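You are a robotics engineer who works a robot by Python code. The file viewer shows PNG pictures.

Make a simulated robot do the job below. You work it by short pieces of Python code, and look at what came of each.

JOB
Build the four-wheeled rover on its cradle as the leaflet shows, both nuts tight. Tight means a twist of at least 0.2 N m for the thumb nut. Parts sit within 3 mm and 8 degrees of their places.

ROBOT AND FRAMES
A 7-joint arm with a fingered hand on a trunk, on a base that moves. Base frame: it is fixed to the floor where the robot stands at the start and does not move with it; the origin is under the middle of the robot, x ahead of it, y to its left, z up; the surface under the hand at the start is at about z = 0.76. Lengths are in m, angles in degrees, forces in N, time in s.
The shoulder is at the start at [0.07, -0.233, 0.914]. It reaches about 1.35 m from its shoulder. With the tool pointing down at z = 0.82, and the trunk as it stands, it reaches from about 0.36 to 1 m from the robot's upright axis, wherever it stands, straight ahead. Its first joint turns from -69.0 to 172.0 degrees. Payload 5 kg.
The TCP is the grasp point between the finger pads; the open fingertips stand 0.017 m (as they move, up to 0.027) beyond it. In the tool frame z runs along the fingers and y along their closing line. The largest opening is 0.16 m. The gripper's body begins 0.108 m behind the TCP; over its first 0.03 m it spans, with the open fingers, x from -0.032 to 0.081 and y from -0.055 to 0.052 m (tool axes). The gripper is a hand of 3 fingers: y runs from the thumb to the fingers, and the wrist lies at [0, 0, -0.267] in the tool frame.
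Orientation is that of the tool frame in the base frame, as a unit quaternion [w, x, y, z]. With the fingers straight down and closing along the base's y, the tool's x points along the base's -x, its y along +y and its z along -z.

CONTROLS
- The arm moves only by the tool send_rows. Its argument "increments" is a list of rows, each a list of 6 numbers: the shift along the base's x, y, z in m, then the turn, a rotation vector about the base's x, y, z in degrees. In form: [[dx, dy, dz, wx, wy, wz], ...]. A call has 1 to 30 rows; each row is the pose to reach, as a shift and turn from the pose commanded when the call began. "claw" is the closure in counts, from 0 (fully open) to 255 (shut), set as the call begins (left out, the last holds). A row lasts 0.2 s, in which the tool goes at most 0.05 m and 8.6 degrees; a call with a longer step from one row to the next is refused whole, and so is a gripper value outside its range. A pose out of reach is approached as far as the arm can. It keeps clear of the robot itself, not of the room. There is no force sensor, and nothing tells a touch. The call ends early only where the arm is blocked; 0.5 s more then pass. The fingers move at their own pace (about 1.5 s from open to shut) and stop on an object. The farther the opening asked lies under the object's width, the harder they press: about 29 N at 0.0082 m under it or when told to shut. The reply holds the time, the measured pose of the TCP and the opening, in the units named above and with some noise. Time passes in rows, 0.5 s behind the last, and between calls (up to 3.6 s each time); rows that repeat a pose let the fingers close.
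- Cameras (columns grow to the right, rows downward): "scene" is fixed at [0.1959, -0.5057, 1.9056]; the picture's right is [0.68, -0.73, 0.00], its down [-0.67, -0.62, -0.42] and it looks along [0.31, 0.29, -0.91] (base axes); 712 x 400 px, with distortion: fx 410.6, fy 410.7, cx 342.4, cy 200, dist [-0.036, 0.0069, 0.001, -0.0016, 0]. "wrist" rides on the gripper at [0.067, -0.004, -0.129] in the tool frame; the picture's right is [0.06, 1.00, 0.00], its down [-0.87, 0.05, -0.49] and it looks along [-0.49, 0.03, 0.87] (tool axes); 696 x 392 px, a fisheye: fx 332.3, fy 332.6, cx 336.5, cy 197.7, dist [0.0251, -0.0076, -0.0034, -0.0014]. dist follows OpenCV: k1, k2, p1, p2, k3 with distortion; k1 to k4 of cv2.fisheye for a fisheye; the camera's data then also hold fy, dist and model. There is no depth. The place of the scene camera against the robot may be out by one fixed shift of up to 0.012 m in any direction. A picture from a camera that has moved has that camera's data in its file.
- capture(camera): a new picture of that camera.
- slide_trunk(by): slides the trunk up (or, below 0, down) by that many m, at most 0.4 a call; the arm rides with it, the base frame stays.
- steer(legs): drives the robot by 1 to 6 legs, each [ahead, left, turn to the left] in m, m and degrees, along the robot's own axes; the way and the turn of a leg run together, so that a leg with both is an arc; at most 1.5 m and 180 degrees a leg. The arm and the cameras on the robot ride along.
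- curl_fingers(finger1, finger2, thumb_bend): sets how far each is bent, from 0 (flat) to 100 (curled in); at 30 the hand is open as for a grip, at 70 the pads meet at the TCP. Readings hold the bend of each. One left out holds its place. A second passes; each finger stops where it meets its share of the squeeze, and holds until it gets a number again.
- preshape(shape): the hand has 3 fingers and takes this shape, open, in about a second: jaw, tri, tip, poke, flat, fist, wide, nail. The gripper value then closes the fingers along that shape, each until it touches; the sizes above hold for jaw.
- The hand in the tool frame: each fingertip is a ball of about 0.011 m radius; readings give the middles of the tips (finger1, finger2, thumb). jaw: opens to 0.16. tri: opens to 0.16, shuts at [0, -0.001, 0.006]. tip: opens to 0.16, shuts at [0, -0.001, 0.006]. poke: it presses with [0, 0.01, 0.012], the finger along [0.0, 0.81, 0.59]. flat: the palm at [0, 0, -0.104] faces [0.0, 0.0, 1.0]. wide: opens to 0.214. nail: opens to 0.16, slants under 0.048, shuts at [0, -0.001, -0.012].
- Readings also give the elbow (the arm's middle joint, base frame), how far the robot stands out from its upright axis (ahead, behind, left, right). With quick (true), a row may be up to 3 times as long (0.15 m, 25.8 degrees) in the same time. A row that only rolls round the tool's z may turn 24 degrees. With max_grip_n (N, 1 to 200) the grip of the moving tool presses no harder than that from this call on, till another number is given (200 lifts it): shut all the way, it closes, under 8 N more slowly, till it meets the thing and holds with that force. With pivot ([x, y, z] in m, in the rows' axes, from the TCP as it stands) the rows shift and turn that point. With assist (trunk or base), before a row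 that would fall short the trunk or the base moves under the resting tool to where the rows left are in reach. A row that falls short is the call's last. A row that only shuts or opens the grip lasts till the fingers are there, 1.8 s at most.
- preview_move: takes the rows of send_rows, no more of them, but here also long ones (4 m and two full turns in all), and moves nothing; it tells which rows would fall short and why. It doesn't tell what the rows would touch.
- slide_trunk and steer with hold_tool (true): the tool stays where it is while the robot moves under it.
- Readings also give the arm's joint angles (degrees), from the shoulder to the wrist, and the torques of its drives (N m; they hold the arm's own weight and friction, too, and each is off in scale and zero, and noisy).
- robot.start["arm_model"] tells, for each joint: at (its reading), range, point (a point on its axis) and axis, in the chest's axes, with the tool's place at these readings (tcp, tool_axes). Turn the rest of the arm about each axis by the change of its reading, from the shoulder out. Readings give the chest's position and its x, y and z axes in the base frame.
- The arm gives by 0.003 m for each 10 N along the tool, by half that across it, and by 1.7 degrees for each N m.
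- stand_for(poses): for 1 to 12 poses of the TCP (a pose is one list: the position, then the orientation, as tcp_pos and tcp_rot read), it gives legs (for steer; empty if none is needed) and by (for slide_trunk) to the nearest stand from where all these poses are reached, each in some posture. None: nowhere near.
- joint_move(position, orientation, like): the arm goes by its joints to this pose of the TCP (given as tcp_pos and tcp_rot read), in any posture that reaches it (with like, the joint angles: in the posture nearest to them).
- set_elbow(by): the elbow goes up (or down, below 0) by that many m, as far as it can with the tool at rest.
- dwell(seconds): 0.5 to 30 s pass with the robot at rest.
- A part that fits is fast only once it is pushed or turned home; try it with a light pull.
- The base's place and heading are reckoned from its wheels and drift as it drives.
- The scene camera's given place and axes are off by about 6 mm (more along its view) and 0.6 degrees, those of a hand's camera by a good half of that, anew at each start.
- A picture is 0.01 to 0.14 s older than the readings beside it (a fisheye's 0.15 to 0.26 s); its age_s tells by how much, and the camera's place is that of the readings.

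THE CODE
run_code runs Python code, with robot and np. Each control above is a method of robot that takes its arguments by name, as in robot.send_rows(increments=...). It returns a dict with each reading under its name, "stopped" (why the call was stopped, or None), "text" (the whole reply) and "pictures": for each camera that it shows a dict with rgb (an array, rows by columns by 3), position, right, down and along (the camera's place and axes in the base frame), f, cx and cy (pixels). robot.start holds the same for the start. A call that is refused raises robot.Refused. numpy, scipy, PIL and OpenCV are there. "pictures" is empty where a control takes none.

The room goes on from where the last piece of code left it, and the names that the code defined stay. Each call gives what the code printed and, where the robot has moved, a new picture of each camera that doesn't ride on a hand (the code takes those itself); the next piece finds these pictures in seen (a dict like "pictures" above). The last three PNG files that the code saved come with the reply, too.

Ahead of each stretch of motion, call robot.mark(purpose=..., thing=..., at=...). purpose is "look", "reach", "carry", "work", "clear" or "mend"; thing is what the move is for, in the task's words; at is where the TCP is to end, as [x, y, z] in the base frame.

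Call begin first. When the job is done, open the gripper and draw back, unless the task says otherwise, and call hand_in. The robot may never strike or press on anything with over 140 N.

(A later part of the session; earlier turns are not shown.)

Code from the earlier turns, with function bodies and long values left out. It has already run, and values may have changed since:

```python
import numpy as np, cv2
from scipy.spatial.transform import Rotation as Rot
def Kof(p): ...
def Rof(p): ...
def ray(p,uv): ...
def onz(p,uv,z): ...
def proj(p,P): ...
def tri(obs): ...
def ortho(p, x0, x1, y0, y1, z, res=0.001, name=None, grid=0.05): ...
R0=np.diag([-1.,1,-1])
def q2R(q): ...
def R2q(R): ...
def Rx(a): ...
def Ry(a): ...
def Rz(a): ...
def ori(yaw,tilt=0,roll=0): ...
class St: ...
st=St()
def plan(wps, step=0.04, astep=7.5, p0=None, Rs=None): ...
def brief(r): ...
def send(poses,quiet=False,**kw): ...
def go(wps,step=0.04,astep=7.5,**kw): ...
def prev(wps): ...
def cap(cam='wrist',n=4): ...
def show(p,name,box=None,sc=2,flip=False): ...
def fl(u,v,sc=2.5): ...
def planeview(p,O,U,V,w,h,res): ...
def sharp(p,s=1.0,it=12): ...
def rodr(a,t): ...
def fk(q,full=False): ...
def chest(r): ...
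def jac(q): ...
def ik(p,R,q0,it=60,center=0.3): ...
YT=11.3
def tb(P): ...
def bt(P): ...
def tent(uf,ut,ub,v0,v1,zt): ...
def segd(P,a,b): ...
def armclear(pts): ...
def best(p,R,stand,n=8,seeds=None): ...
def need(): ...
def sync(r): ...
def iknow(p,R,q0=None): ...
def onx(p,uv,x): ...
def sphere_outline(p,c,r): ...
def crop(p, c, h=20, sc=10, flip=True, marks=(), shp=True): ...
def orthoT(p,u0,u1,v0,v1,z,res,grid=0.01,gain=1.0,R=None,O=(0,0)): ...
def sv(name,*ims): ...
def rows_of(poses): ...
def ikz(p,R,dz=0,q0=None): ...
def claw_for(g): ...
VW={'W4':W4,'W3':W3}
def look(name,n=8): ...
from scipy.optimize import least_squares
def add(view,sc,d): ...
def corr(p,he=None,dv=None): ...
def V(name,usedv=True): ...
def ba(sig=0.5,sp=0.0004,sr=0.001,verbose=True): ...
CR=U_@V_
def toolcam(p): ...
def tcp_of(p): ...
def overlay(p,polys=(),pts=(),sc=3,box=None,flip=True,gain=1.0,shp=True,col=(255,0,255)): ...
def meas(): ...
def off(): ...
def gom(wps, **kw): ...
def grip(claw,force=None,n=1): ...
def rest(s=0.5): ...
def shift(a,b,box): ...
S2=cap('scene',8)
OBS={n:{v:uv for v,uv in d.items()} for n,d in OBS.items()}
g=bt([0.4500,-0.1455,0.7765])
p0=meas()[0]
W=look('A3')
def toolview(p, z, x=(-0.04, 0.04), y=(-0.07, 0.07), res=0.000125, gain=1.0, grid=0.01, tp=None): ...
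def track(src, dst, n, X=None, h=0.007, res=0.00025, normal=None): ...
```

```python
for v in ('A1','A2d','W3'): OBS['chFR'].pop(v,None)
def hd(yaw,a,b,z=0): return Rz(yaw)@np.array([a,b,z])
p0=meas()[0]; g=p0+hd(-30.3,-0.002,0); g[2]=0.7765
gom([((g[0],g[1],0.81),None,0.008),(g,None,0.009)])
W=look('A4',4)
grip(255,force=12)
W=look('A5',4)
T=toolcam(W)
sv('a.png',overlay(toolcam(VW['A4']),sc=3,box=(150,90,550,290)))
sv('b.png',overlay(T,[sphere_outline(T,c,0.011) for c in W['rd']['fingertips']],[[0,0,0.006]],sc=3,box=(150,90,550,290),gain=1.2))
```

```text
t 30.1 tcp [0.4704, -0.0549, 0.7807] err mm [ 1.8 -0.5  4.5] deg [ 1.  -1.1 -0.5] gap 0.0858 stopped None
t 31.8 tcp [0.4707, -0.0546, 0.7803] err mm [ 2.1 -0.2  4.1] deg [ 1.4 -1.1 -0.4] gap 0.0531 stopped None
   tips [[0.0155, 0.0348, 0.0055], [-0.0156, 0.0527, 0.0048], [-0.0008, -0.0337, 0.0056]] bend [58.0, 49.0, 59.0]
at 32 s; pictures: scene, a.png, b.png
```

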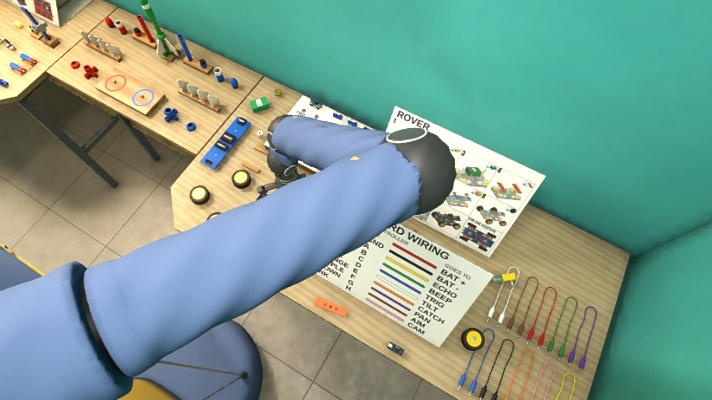

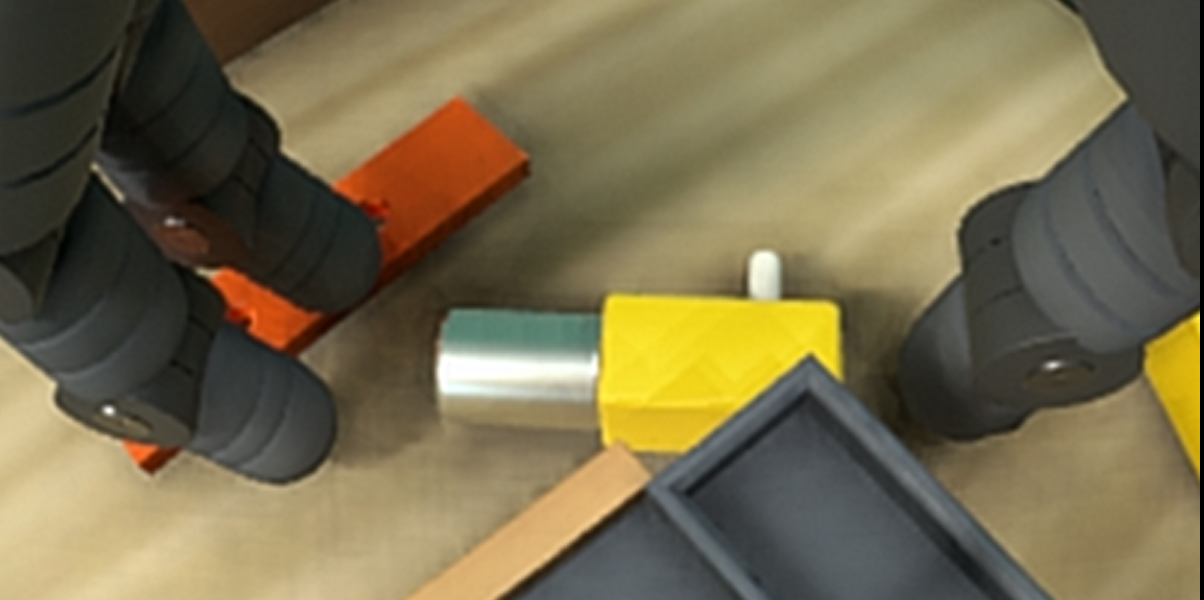

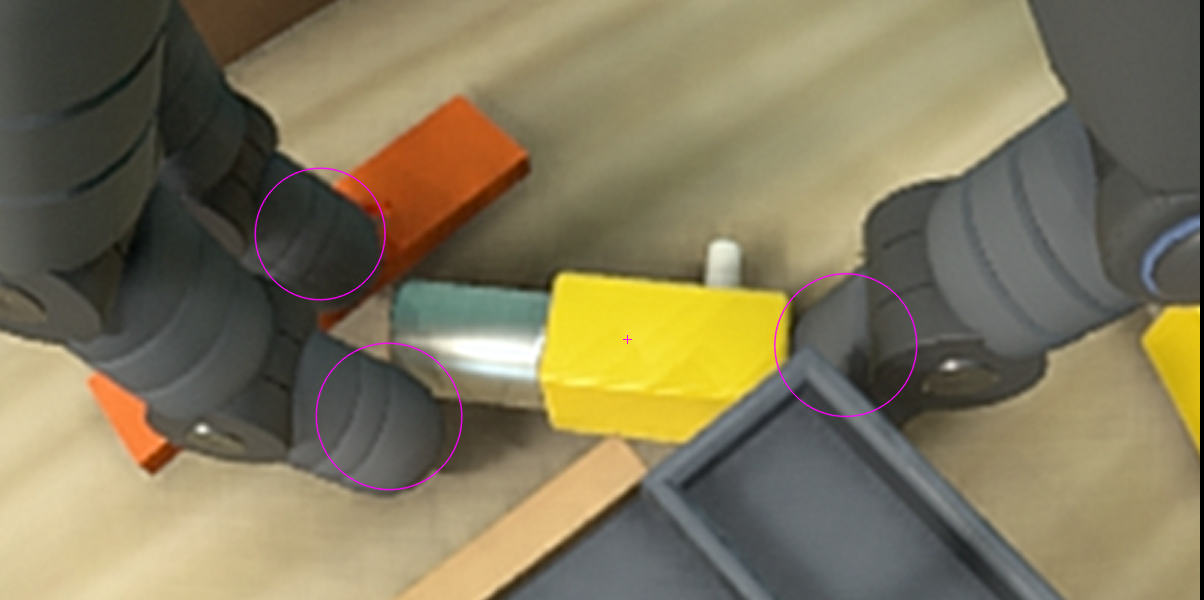

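```python
p=st.p.copy(); p[2]=0.7825
go([(p,None,0.004)],claw=claw_for(0.084))
brief(rest())
W=look('A6'); print(W['rd']['fingertips'])
sv('a.png',toolview(V('A6'),0.776))
T=toolcam(W)
sv('b.png',overlay(T,[sphere_outline(T,c,0.011) for c in W['rd']['fingertips']],[[0,0,0.006]],sc=3,box=(150,90,550,290),gain=1.2))
```

```text
t 32.5 tcp [0.4698, -0.0556, 0.7825] err mm [ 1.2 -1.2  0. ] deg [ 0.9 -0.8 -0.4] gap 0.0842 stopped None
t 33.0 tcp [0.4699, -0.0552, 0.7825] err mm [ 1.3 -0.8  0. ] deg [ 0.7 -0.7 -0.4] gap 0.0842 stopped None
[[0.0157, 0.0518, 0.0062], [-0.0154, 0.0528, 0.0073], [-0.0001, -0.0544, 0.0047]]
tcp [ 0.4688 -0.0542  0.7841] yaw -30.34
at 33 s; pictures: scene, a.png, b.png
```

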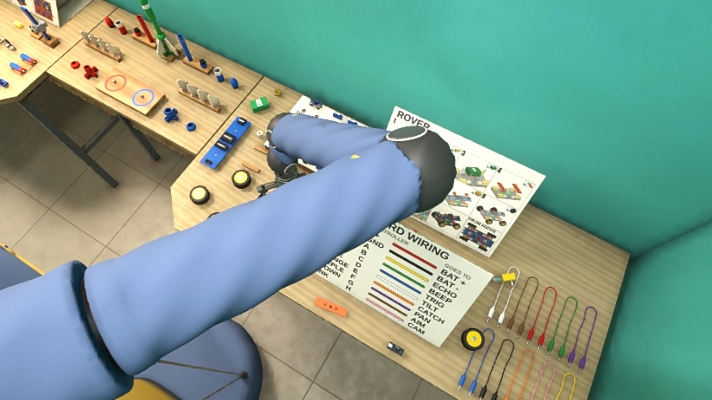

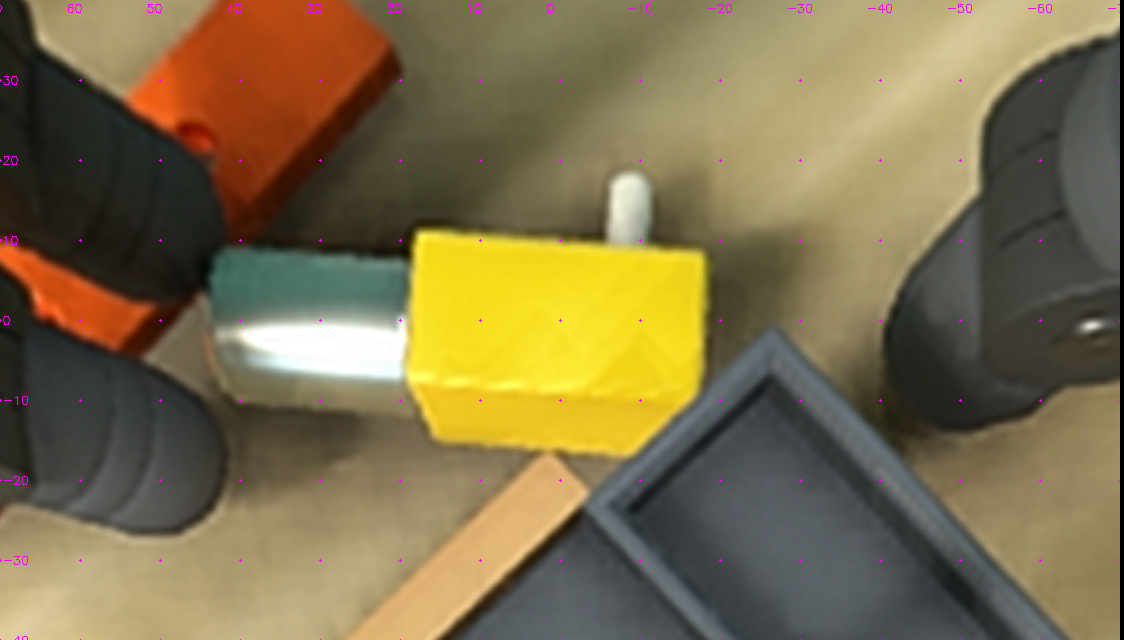

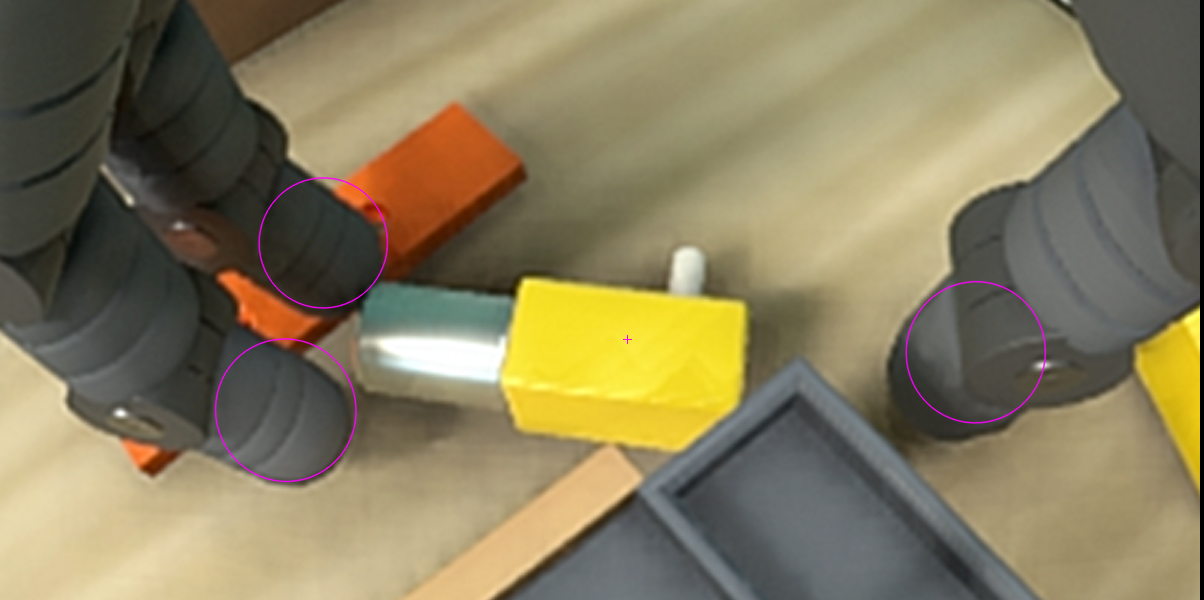

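```python
p0=meas()[0]; g=p0+hd(-30.3,0.001,0.003); g[2]=0.782
gom([(g,ori(-33.5))])
grip(255,force=12)
brief(rest())
W=look('A7'); print(W['rd']['fingertips'])
sv('a.png',toolview(V('A7'),0.776))
T=toolcam(W)
sv('b.png',overlay(T,[sphere_outline(T,c,0.011) for c in W['rd']['fingertips']],[[0,0,0.006]],sc=3,box=(150,90,550,290),gain=1.2))
```

```text
t 33.7 tcp [0.4723, -0.0527, 0.7841] err mm [ 1.3 -0.4  2.1] deg [ 0.9 -0.7 -0.1] gap 0.0827 stopped None
t 35.4 tcp [0.4727, -0.0531, 0.7841] err mm [ 1.7 -0.8  2.1] deg [ 0.8 -0.8 -0.3] gap 0.0535 stopped None
   tips [[0.0154, 0.0332, 0.0072], [-0.0148, 0.0406, 0.0059], [-0.0001, -0.0404, 0.0051]] bend [59.0, 55.0, 56.0]
t 35.9 tcp [0.4727, -0.0531, 0.7841] err mm [ 1.7 -0.8  2.1] deg [ 0.8 -0.8 -0.3] gap 0.0499 stopped None
[[0.0155, 0.0266, 0.0069], [-0.0148, 0.0406, 0.0059], [-0.0001, -0.0404, 0.0051]]
tcp [ 0.4723 -0.0516  0.784 ] yaw -33.08
at 36 s; pictures: scene, a.png, b.png
```

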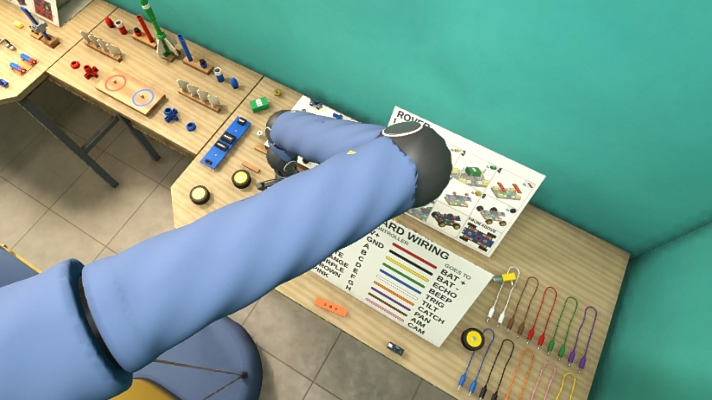

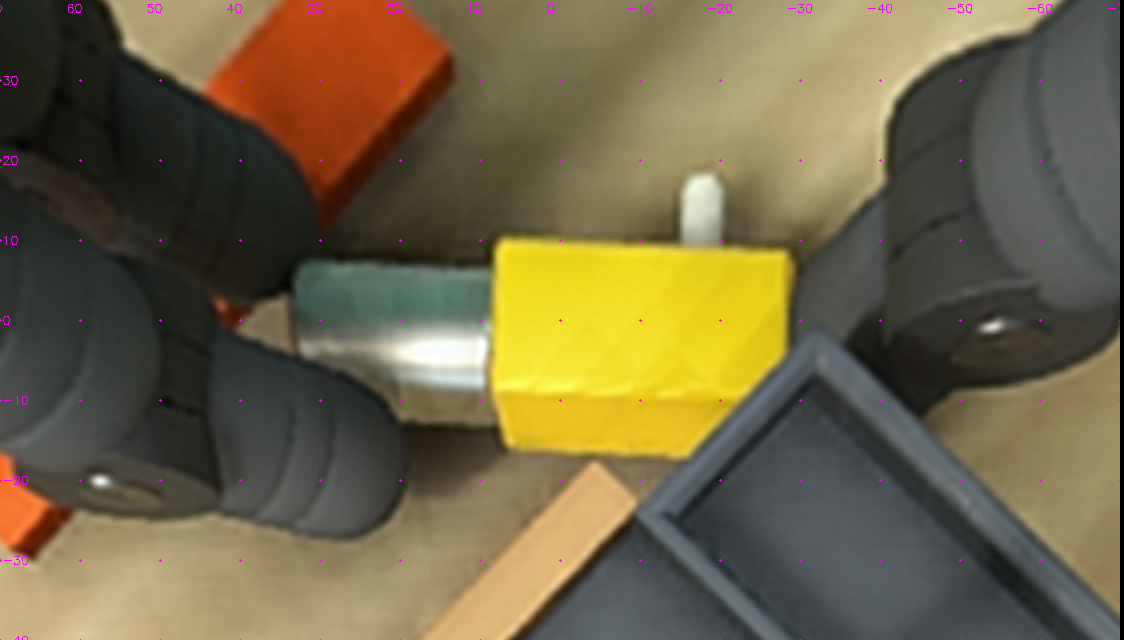

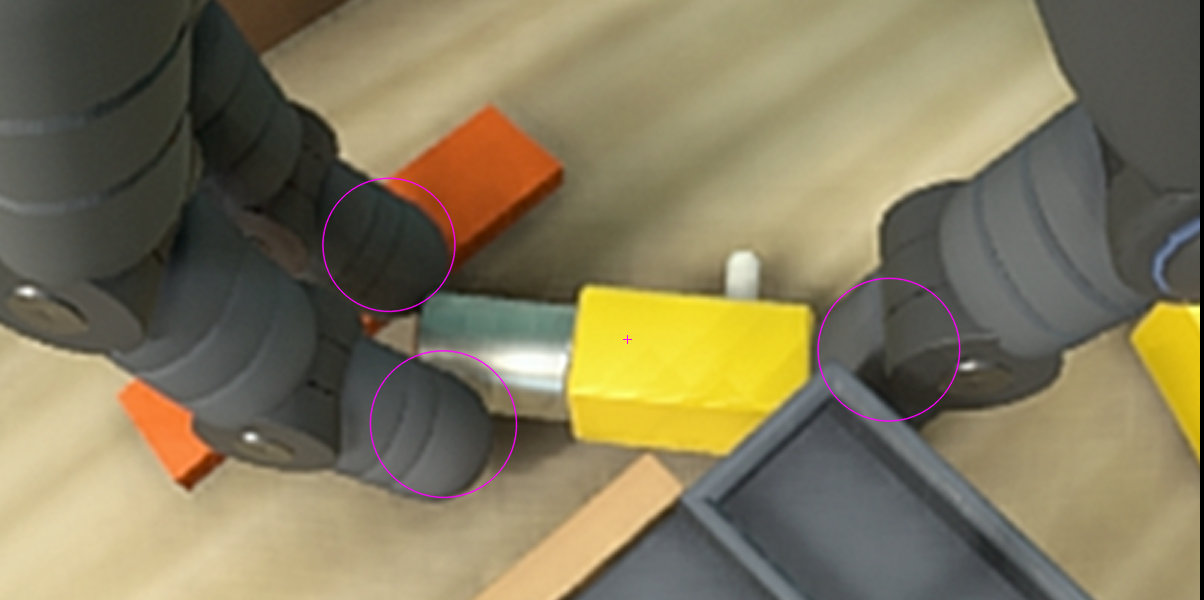

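```python
r=rest(1.0); print(r['fingertips'],r['finger_gap'])
robot.mark(purpose='carry',thing='first motor to its pocket (near right)',at=[0.31,-0.08,0.815])
p=st.p+hd(-33,0.003,0,0.008)
r=go([(p,None,0.004),(p+hd(-33,0.003,0,0.035),None,0.012)]); print(r['fingertips'])
brief(rest())
W=look('A8'); 
T=toolcam(W)
sv('b.png',overlay(T,[sphere_outline(T,c,0.011) for c in W['rd']['fingertips']],[[0,0,0.006]],sc=3,box=(150,90,550,290),gain=1.2))
```

```text
[[0.0145, 0.013, 0.0068], [-0.0148, 0.0406, 0.0059], [-0.0001, -0.0404, 0.0051]] 0.0434
t 38.7 tcp [0.4762, -0.0567, 0.826] err mm [ 0.2 -1.1  1. ] deg [ 0.5 -0.  -0.1] gap 0.0405 stopped None
[[0.0154, 0.0063, 0.0051], [-0.0148, 0.0406, 0.0059], [0.0008, -0.0362, 0.0041]]
t 39.2 tcp [0.4761, -0.0566, 0.8258] err mm [ 0.1 -1.   0.8] deg [ 0.5 -0.  -0.1] gap 0.0405 stopped None
at 39 s; pictures: scene, b.png
```

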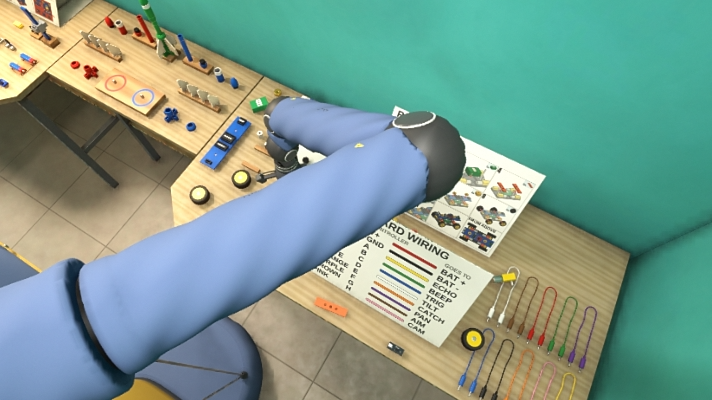

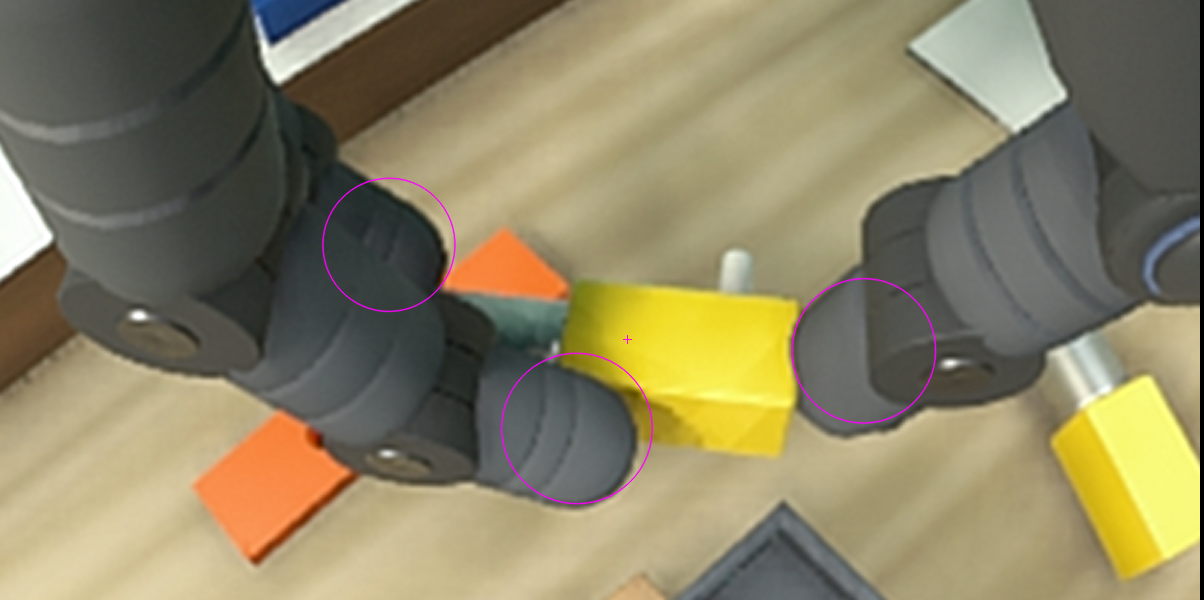

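```python
from scipy.ndimage import map_coordinates
def pose_apply(x,T): # x: shift(3), rotvec(3) in the frame of the points
    return (T[0]+x[:3],Rot.from_rotvec(x[3:6]).as_matrix()@T[1])
def samp(segs,step=0.0012,trim=0.0008):
    P=[];D=[];I=[]
    for i,s in enumerate(segs):
        s=np.array(s,float)
        if len(s)==2:
            L=np.linalg.norm(s[1]-s[0]);d=(s[1]-s[0])/L
            for t in np.linspace(trim,L-trim,max(2,int(L/step))): P.append(s[0]+d*t);D.append(d);I.append(i)
        else:
            for j in range(1,len(s)-1):
                d=s[j+1]-s[j-1];P.append(s[j]);D.append(d/np.linalg.norm(d));I.append(i)
    return np.array(P),np.array(D),np.array(I)
def edge_meas(p,Pw,Dw,search,ming=4):
    im=p['rgb'].astype(float)
    u=proj(p,Pw).reshape(-1,2);t=proj(p,Pw+Dw*0.0005).reshape(-1,2)-u;t/=np.linalg.norm(t,axis=1)[:,None];n=np.c_[-t[:,1],t[:,0]]
    s=np.arange(-search-0.75,search+0.751,0.25)
    prof=0
    for k in (-0.7,0,0.7):
        Q=u[:,None]+n[:,None]*s[None,:,None]+t[:,None]*k
        prof=prof+np.stack([map_coordinates(im[...,c],[Q[...,1],Q[...,0]],order=3,mode='nearest',prefilter=False) for c in range(3)],-1)/3
    g=np.linalg.norm(prof[:,4:]-prof[:,:-4],axis=2); ss=s[2:-2]
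    gw=g*np.exp(-ss**2/(2*(1.5*search)**2))
    j=gw[:,1:-1].argmax(1)+1;ii=np.arange(len(u))
    a,b,c=g[ii,j-1],g[ii,j],g[ii,j+1]
    ok=(b>=a*0.98)&(b>=c*0.98)&(b>ming)&(u[:,0]>2)&(u[:,0]<693)&(u[:,1]>2)&(u[:,1]<389)
    o=ss[j]+0.25*np.clip((a-c)/(2*np.minimum(a-2*b+c,-1e-6)),-1,1)
    return u+n*o[:,None],n,ok
def fit(ps,model,T,dof=(1,1,1,1,1,1),sig=(0.003,0.003,0.003,0.05,0.05,0.05),searches=(3,2,1.5),par=(),psig=(),quiet=False):
    # ps: list of cameras; model(i,par)->segments in the part frame
    if isinstance(ps,dict): ps=[ps]
    mod=model if callable(model) else (lambda i,q: model)
    dof=np.array(dof,bool);x=np.zeros(dof.sum()+len(par));par=np.array(par,float)
    def un(x):
        y=np.zeros(6);y[dof]=x[:dof.sum()];return pose_apply(y,T),par+x[dof.sum():]
    sg=np.r_[np.array(sig)[dof],psig]
    base=[samp(mod(i,par)) for i in range(len(ps))]
    def pts(i,q):
        if len(par)==0: return base[i][0]
        P=[];segs=mod(i,q)
        for k,s in enumerate(segs):
            s=np.array(s,float);m=(base[i][2]==k).sum()
            if len(s)==2:
                L=np.linalg.norm(s[1]-s[0]);P.append(s[0]+(s[1]-s[0])/L*np.linspace(0.0008,L-0.0008,m)[:,None])
            else: P.append(s[1:-1])
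        return np.concatenate(P)
    for se in searches:
        (t,R),q=un(x);M=[edge_meas(p,pts(i,q)@R.T+t,base[i][1]@R.T,se) for i,p in enumerate(ps)]
        def res(x):
            (t,R),q=un(x);r=[]
            for i,p in enumerate(ps):
                m,n,ok=M[i];e=((proj(p,pts(i,q)@R.T+t).reshape(-1,2)-m)*n).sum(1)[ok]/0.5
                r.append(np.sign(e)*np.sqrt(np.log1p(e*e)))
            return np.r_[np.concatenate(r),x/sg]
        s=least_squares(res,x,x_scale=sg);x=s.x
    (t,R),q=un(x)
    if not quiet:
        sd=np.sqrt(np.diag(np.linalg.inv(s.jac.T@s.jac)))
        for i,p in enumerate(ps):
            m,n,ok=M[i];e=((proj(p,pts(i,q)@R.T+t).reshape(-1,2)-m)*n).sum(1)
            print(' view',i,'n',ok.sum(),'/',len(ok),'med|e|',np.round(np.median(np.abs(e[ok])),2),'per edge',[round(float(np.median(e[ok&(base[i][2]==k)])),1) if (ok&(base[i][2]==k)).any() else None for k in range(base[i][2].max()+1)])
        print(' sd',np.round(sd*1000,2),'par',np.round(q*1000,2))
    return (t,R) if len(par)==0 else ((t,R),q)
def xf(T,segs): return [np.array(s,float)@T[1].T+T[0] for s in segs]
def eul(R): return np.round(Rot.from_matrix(R).as_euler('xyz',degrees=True),2)
def circ(c,r,a0=0,a1=360,ax=2,n=None):
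    n=n or max(5,int(abs(a1-a0)/360*2*np.pi*r/0.001)+3);t=np.radians(np.linspace(a0,a1,n));P=np.zeros((n,3));P[:,(ax+1)%3]=r*np.cos(t);P[:,(ax+2)%3]=r*np.sin(t);return P+np.array(c)
def boxedges(x0,x1,y0,y1,z0,z1):
    return [[(x0,y0,z),(x1,y0,z),(x1,y1,z),(x0,y1,z),(x0,y0,z)] for z in (z0,z1)]+[[(x,y,z0),(x,y,z1)] for x in (x0,x1) for y in (y0,y1)]
# motor frame: origin at the bottom middle of the gearbox's end face, +x toward the can, z up
GL,GW,GH,ML=0.037,0.0093,0.022,0.0625
def mA(i,q):
    L,w,h=q
    if i==0: return [[(0,-w,h),(L,-w,h)],[(L,-w,h),(L,w,h)],[(0,-w,h),(0,0.007,h)],[(0.013,w,h),(L,w,h)],[(0.018,w,0),(L,w,0)]]
    return [[(0,-w,h),(L,-w,h)],[(L,-w,h),(L,w,h)],[(0,-w,h),(0,w,h)],[(0,w,h),(L,w,h)],[(0.003,-w,0),(L,-w,0)]]
ba(sp=0.0007,verbose=False)
t0=tcp_of(V('A3'))[0]+hd(-30.3,-0.002,-0.0305);t0[2]=0.754
Tm,q=fit([V('A3'),V('A2d')],mA,(t0,Rz(59.7)),dof=(1,1,1,0,0,1),par=(GL,GW,GH),psig=(0.002,0.001,0.002)); print(Tm[0],eul(Tm[1]))
sv('a.png',overlay(V('A3'),xf(Tm,mA(0,q)),sc=6,box=(260,95,420,195)),overlay(V('A2d'),xf(Tm,mA(1,q)),sc=5,box=(170,0,300,120)))
```

```text
he tool mm [ 1.73 -2.91 -1.39] deg(cam) [-0.81  0.29  0.02] sd [0.95 1.67 2.42] [0.1  0.17 0.18]
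A1 11 rms 0.24 dv [ 0.1  0.1 -1.1] [-0.    0.04  0.  ]
A2d 9 rms 0.23 dv [-0.3  0.5  0.5] [-0.   -0.02 -0.  ]
A3 10 rms 0.23 dv [ 0.7 -0.5  0.4] [-0.   -0.04  0.01]
W3 11 rms 0.34 dv [-0.4  0.   0.2] [0.02 0.01 0.02]
W4 14 rms 0.32 dv [-0.1 -0.  -0. ] [-0.    0.02 -0.02]
 view 0 n 93 / 93 med|e| 0.23 per edge [0.0, 0.1, 0.1, 0.2, -0.4]
 view 1 n 100 / 118 med|e| 0.27 per edge [0.5, -0.1, -0.1, 0.1, -0.4]
 sd [0.06 0.06 0.34 2.44 0.08 0.03 0.38] par [37.07  9.37 20.88]
[ 0.45320543 -0.08080173  0.75399958] [ 0.    0.   59.87]
at 39 s; pictures: a.png
```

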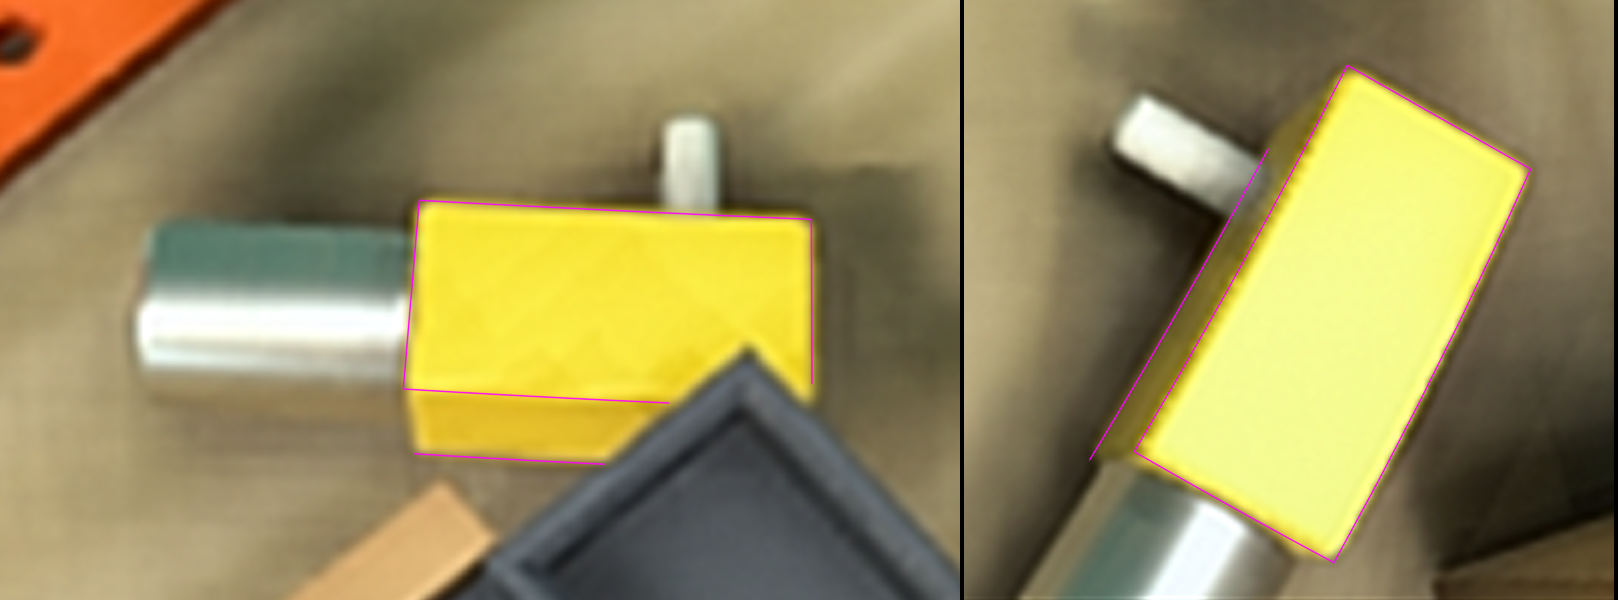

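```python
GL,GW,GH=0.037,0.00935,0.0215
def motor_wire():
    return boxedges(0,GL,-GW,GW,0,GH)+[circ((ML,0,GH/2),0.0085,ax=0)]
T=toolcam(VW['A8'])
Rm=np.array([[0,1,0],[1,0,0],[0,0,-1.]]).T   # motor x=tool y, motor y=tool x, motor z=-tool z
w,h,L=GW,GH,GL
segs=[[(0,-w,h),(L,-w,h)],[(L,-w,h),(L,-0.001,h)],[(0,-w,h),(0,-0.005,h)],[(0,w,h),(0.02,w,h)],[(0,w,0),(0.02,w,0)],[(0,w,0.0),(0,w,h*0.7)]]
Th=fit(T,segs,(np.array([0.0,-0.0265,0.030]),Rm),sig=(0.003,0.003,0.003,0.1,0.1,0.1),searches=(4,2,1.5)); print(np.round(Th[0],4),eul(Th[1]@Rm.T))
sv('a.png',overlay(T,xf(Th,motor_wire()),sc=7,box=(260,130,430,220),gain=1.2))
sv('b.png',orthoT(sharp(V('W4'),0.9,10),0.25,0.44,-0.165,-0.04,0.7995,0.00018,gain=1.6),orthoT(sharp(V('A3'),0.9,10),0.25,0.44,-0.165,-0.04,0.7995,0.00018,gain=1.6))
```

```text
view 0 n 81 / 83 med|e| 0.17 per edge [-0.1, 0.3, -0.2, 0.1, 0.1, 0.0]
 sd [ 0.21  0.2   0.42 15.38  4.8   9.63] par []
[-0.0004 -0.0271  0.0308] [ 2.83 -0.02  4.69]
at 39 s; pictures: a.png, b.png
```

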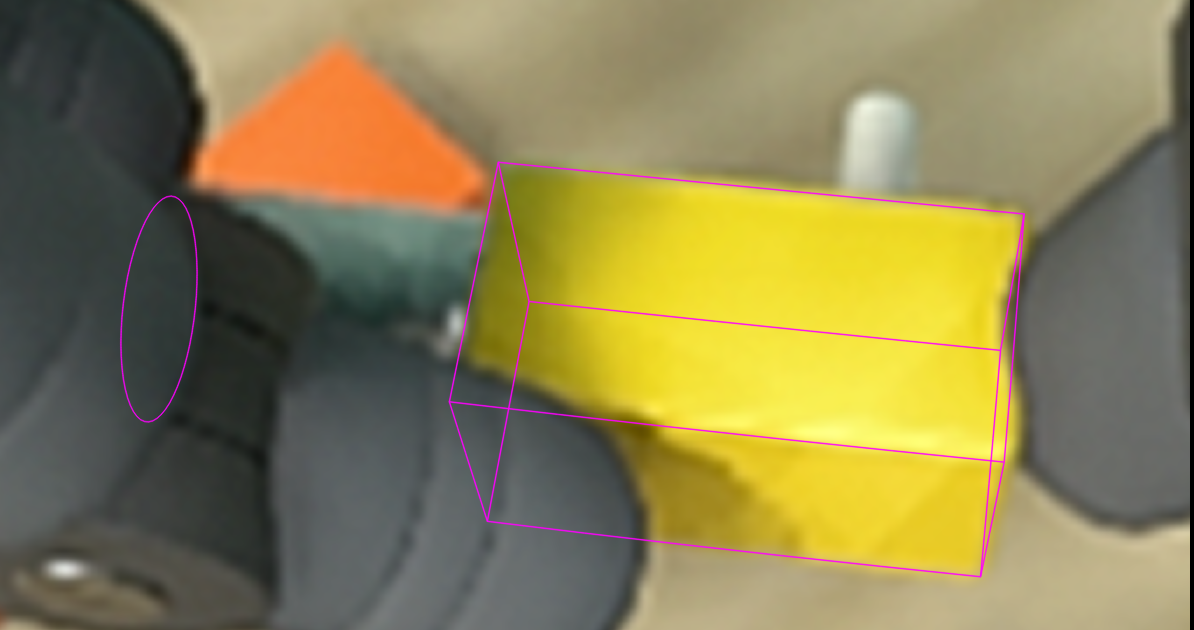

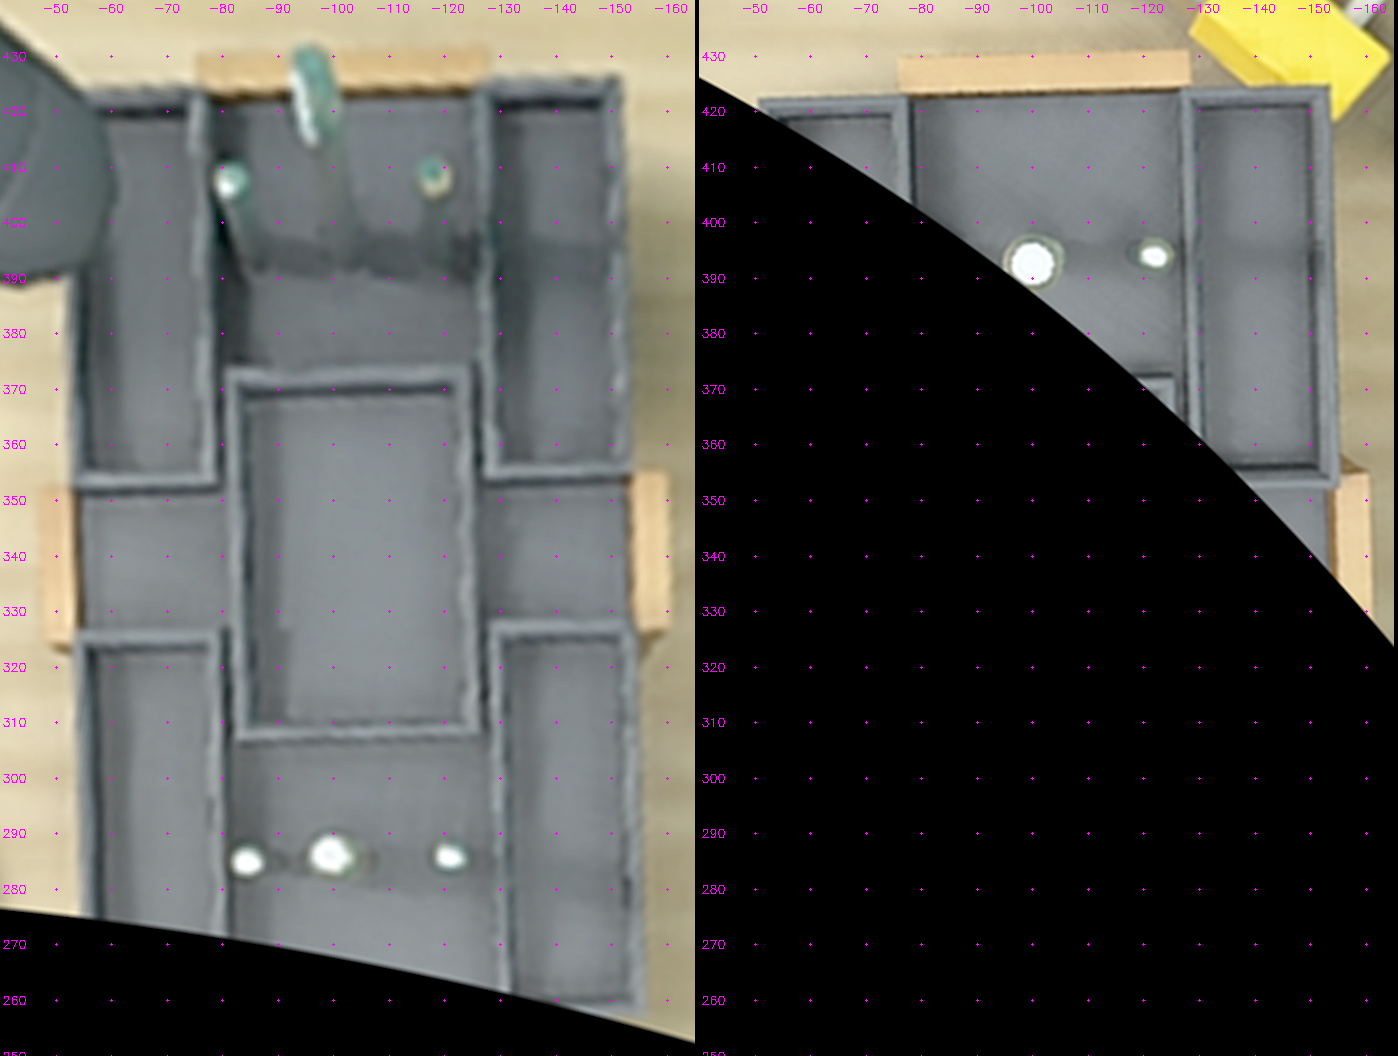

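```python
st.CH=(bt([0.3396,-0.1040,0.795]),Rz(YT+1.0))
def ch(x,y,z): return st.CH[0]+st.CH[1]@np.array([x,y,z])
def tool_for(Tp,Th):
    R=Tp[1]@Th[1].T; return Tp[0]-R@Th[0],R
def pocket(sx,sy,dz=0): return ch(sx*(0.0493+ML/2),sy*0.0372,dz),st.CH[1]@Rz(0 if sx<0 else 180)
p,R=tool_for(pocket(-1,-1,0.018),Th); print(p,eul(R@R0.T))
wps=[(bt([0.44,-0.165,0.868]),ori(-45)),(bt([0.33,-0.155,0.868]),R),(p+[0,0,0.012],R,0.02),(p,R,0.008)]
r=prev(wps)
if 'every row' in r['text']:
    r=go(wps); print(r['fingertips'],r['joint angles']); brief(rest())
    W=look('A9'); show(sharp(W,0.9,8),'w.png',flip=True,sc=2.2)
    sv('a.png',orthoT(sharp(V('A9'),0.9,8),0.245,0.44,-0.175,-0.07,0.8015,0.00018,gain=1.4))
```

```text
[ 0.30692537 -0.08094551  0.84512318] [  2.83  -0.22 -73.02]
every row is in reach
fingertips at the last pose, as now bent (base frame): [[0.31, -0.066, 0.84], [0.351, -0.085, 0.841], [0.273, -0.092, 0.839]]
t 41.9 tcp [0.3089, -0.0803, 0.8497] err mm [2.  0.6 4.6] deg [ 0.3 -0.2 -0.2] gap 0.0155 stopped None
[[0.0139, 0.0018, 0.0025], [-0.0149, 0.0233, 0.0058], [0.0, -0.0222, 0.0044]] [74.5, 36.4, -118.9, 121.5, -61.5, -33.2, 166.7]
t 42.4 tcp [0.3087, -0.0804, 0.8495] err mm [1.8 0.5 4.4] deg [ 0.5 -0.2 -0.2] gap 0.0036 stopped None
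at 42 s; pictures: scene, w.png, a.png
```

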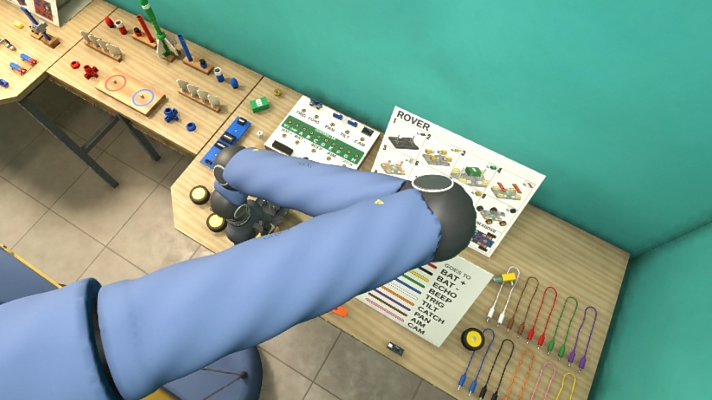

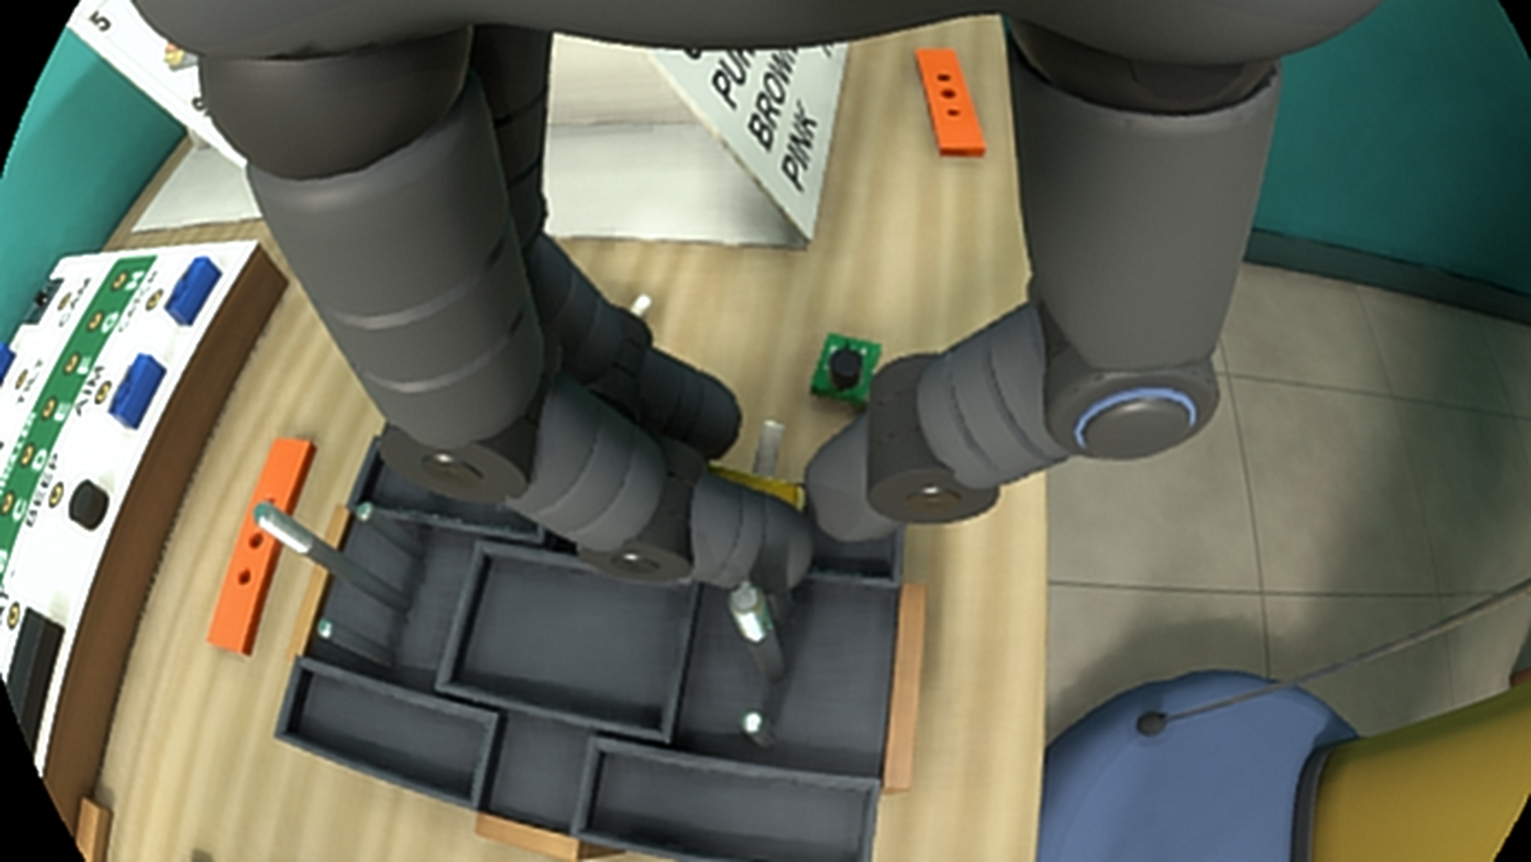

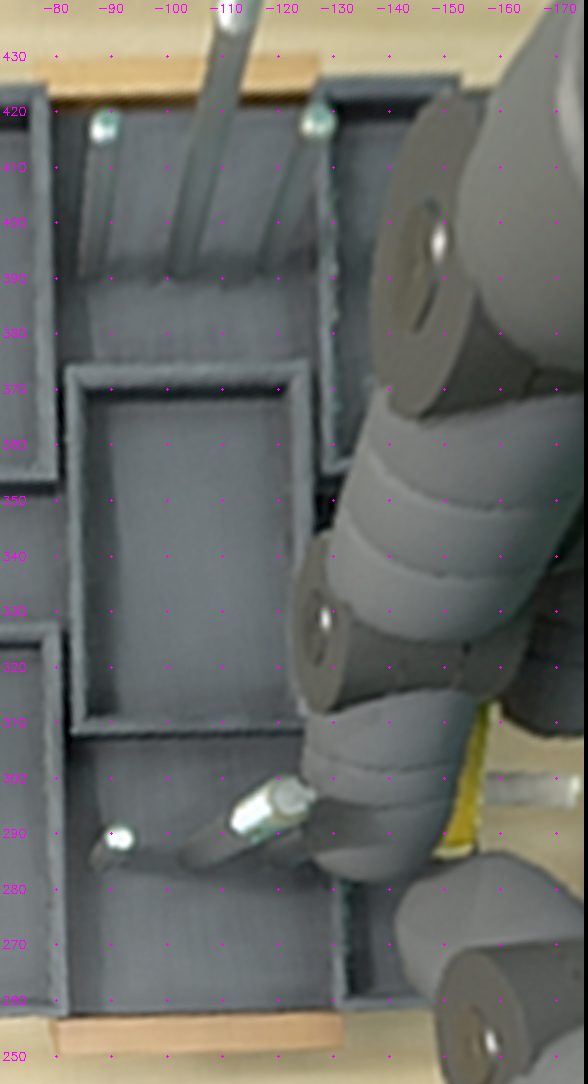

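```python
robot.mark(purpose='mend',thing='first motor (slipped from the grip over its pocket)',at=[0.309,-0.085,0.87])
print(st.last['fingertips'])
go([(st.p+[0,0,0.012],None,0.006)],quiet=True)
r=go([(st.p+bt([0.0,-0.006,0.012]),ori(-77.7),0.004)],claw=claw_for(0.086),max_grip_n=15)
brief(rest(1.0))
W=look('A10'); show(sharp(W,0.9,8),'w.png',flip=True,sc=2.2)
sv('a.png',orthoT(sharp(V('A10'),0.9,8),0.245,0.44,-0.175,-0.07,0.8015,0.00018,gain=1.4),orthoT(sharp(V('A10'),0.9,8),0.245,0.44,-0.175,-0.07,0.82,0.00018,gain=1.4))
```

```text
[[0.0155, 0.0031, 0.0033], [-0.015, 0.0161, 0.0052], [-0.0003, -0.0126, 0.0054]]
t 45.3 tcp [0.3088, -0.0876, 0.8708] err mm [ 0.7 -0.8  1.7] deg [ 0.2 -0.3  0. ] gap 0.0855 stopped None
t 46.3 tcp [0.3088, -0.0876, 0.8708] err mm [ 0.7 -0.8  1.7] deg [ 0.2 -0.3  0. ] gap 0.0855 stopped None
at 46 s; pictures: scene, w.png, a.png
```

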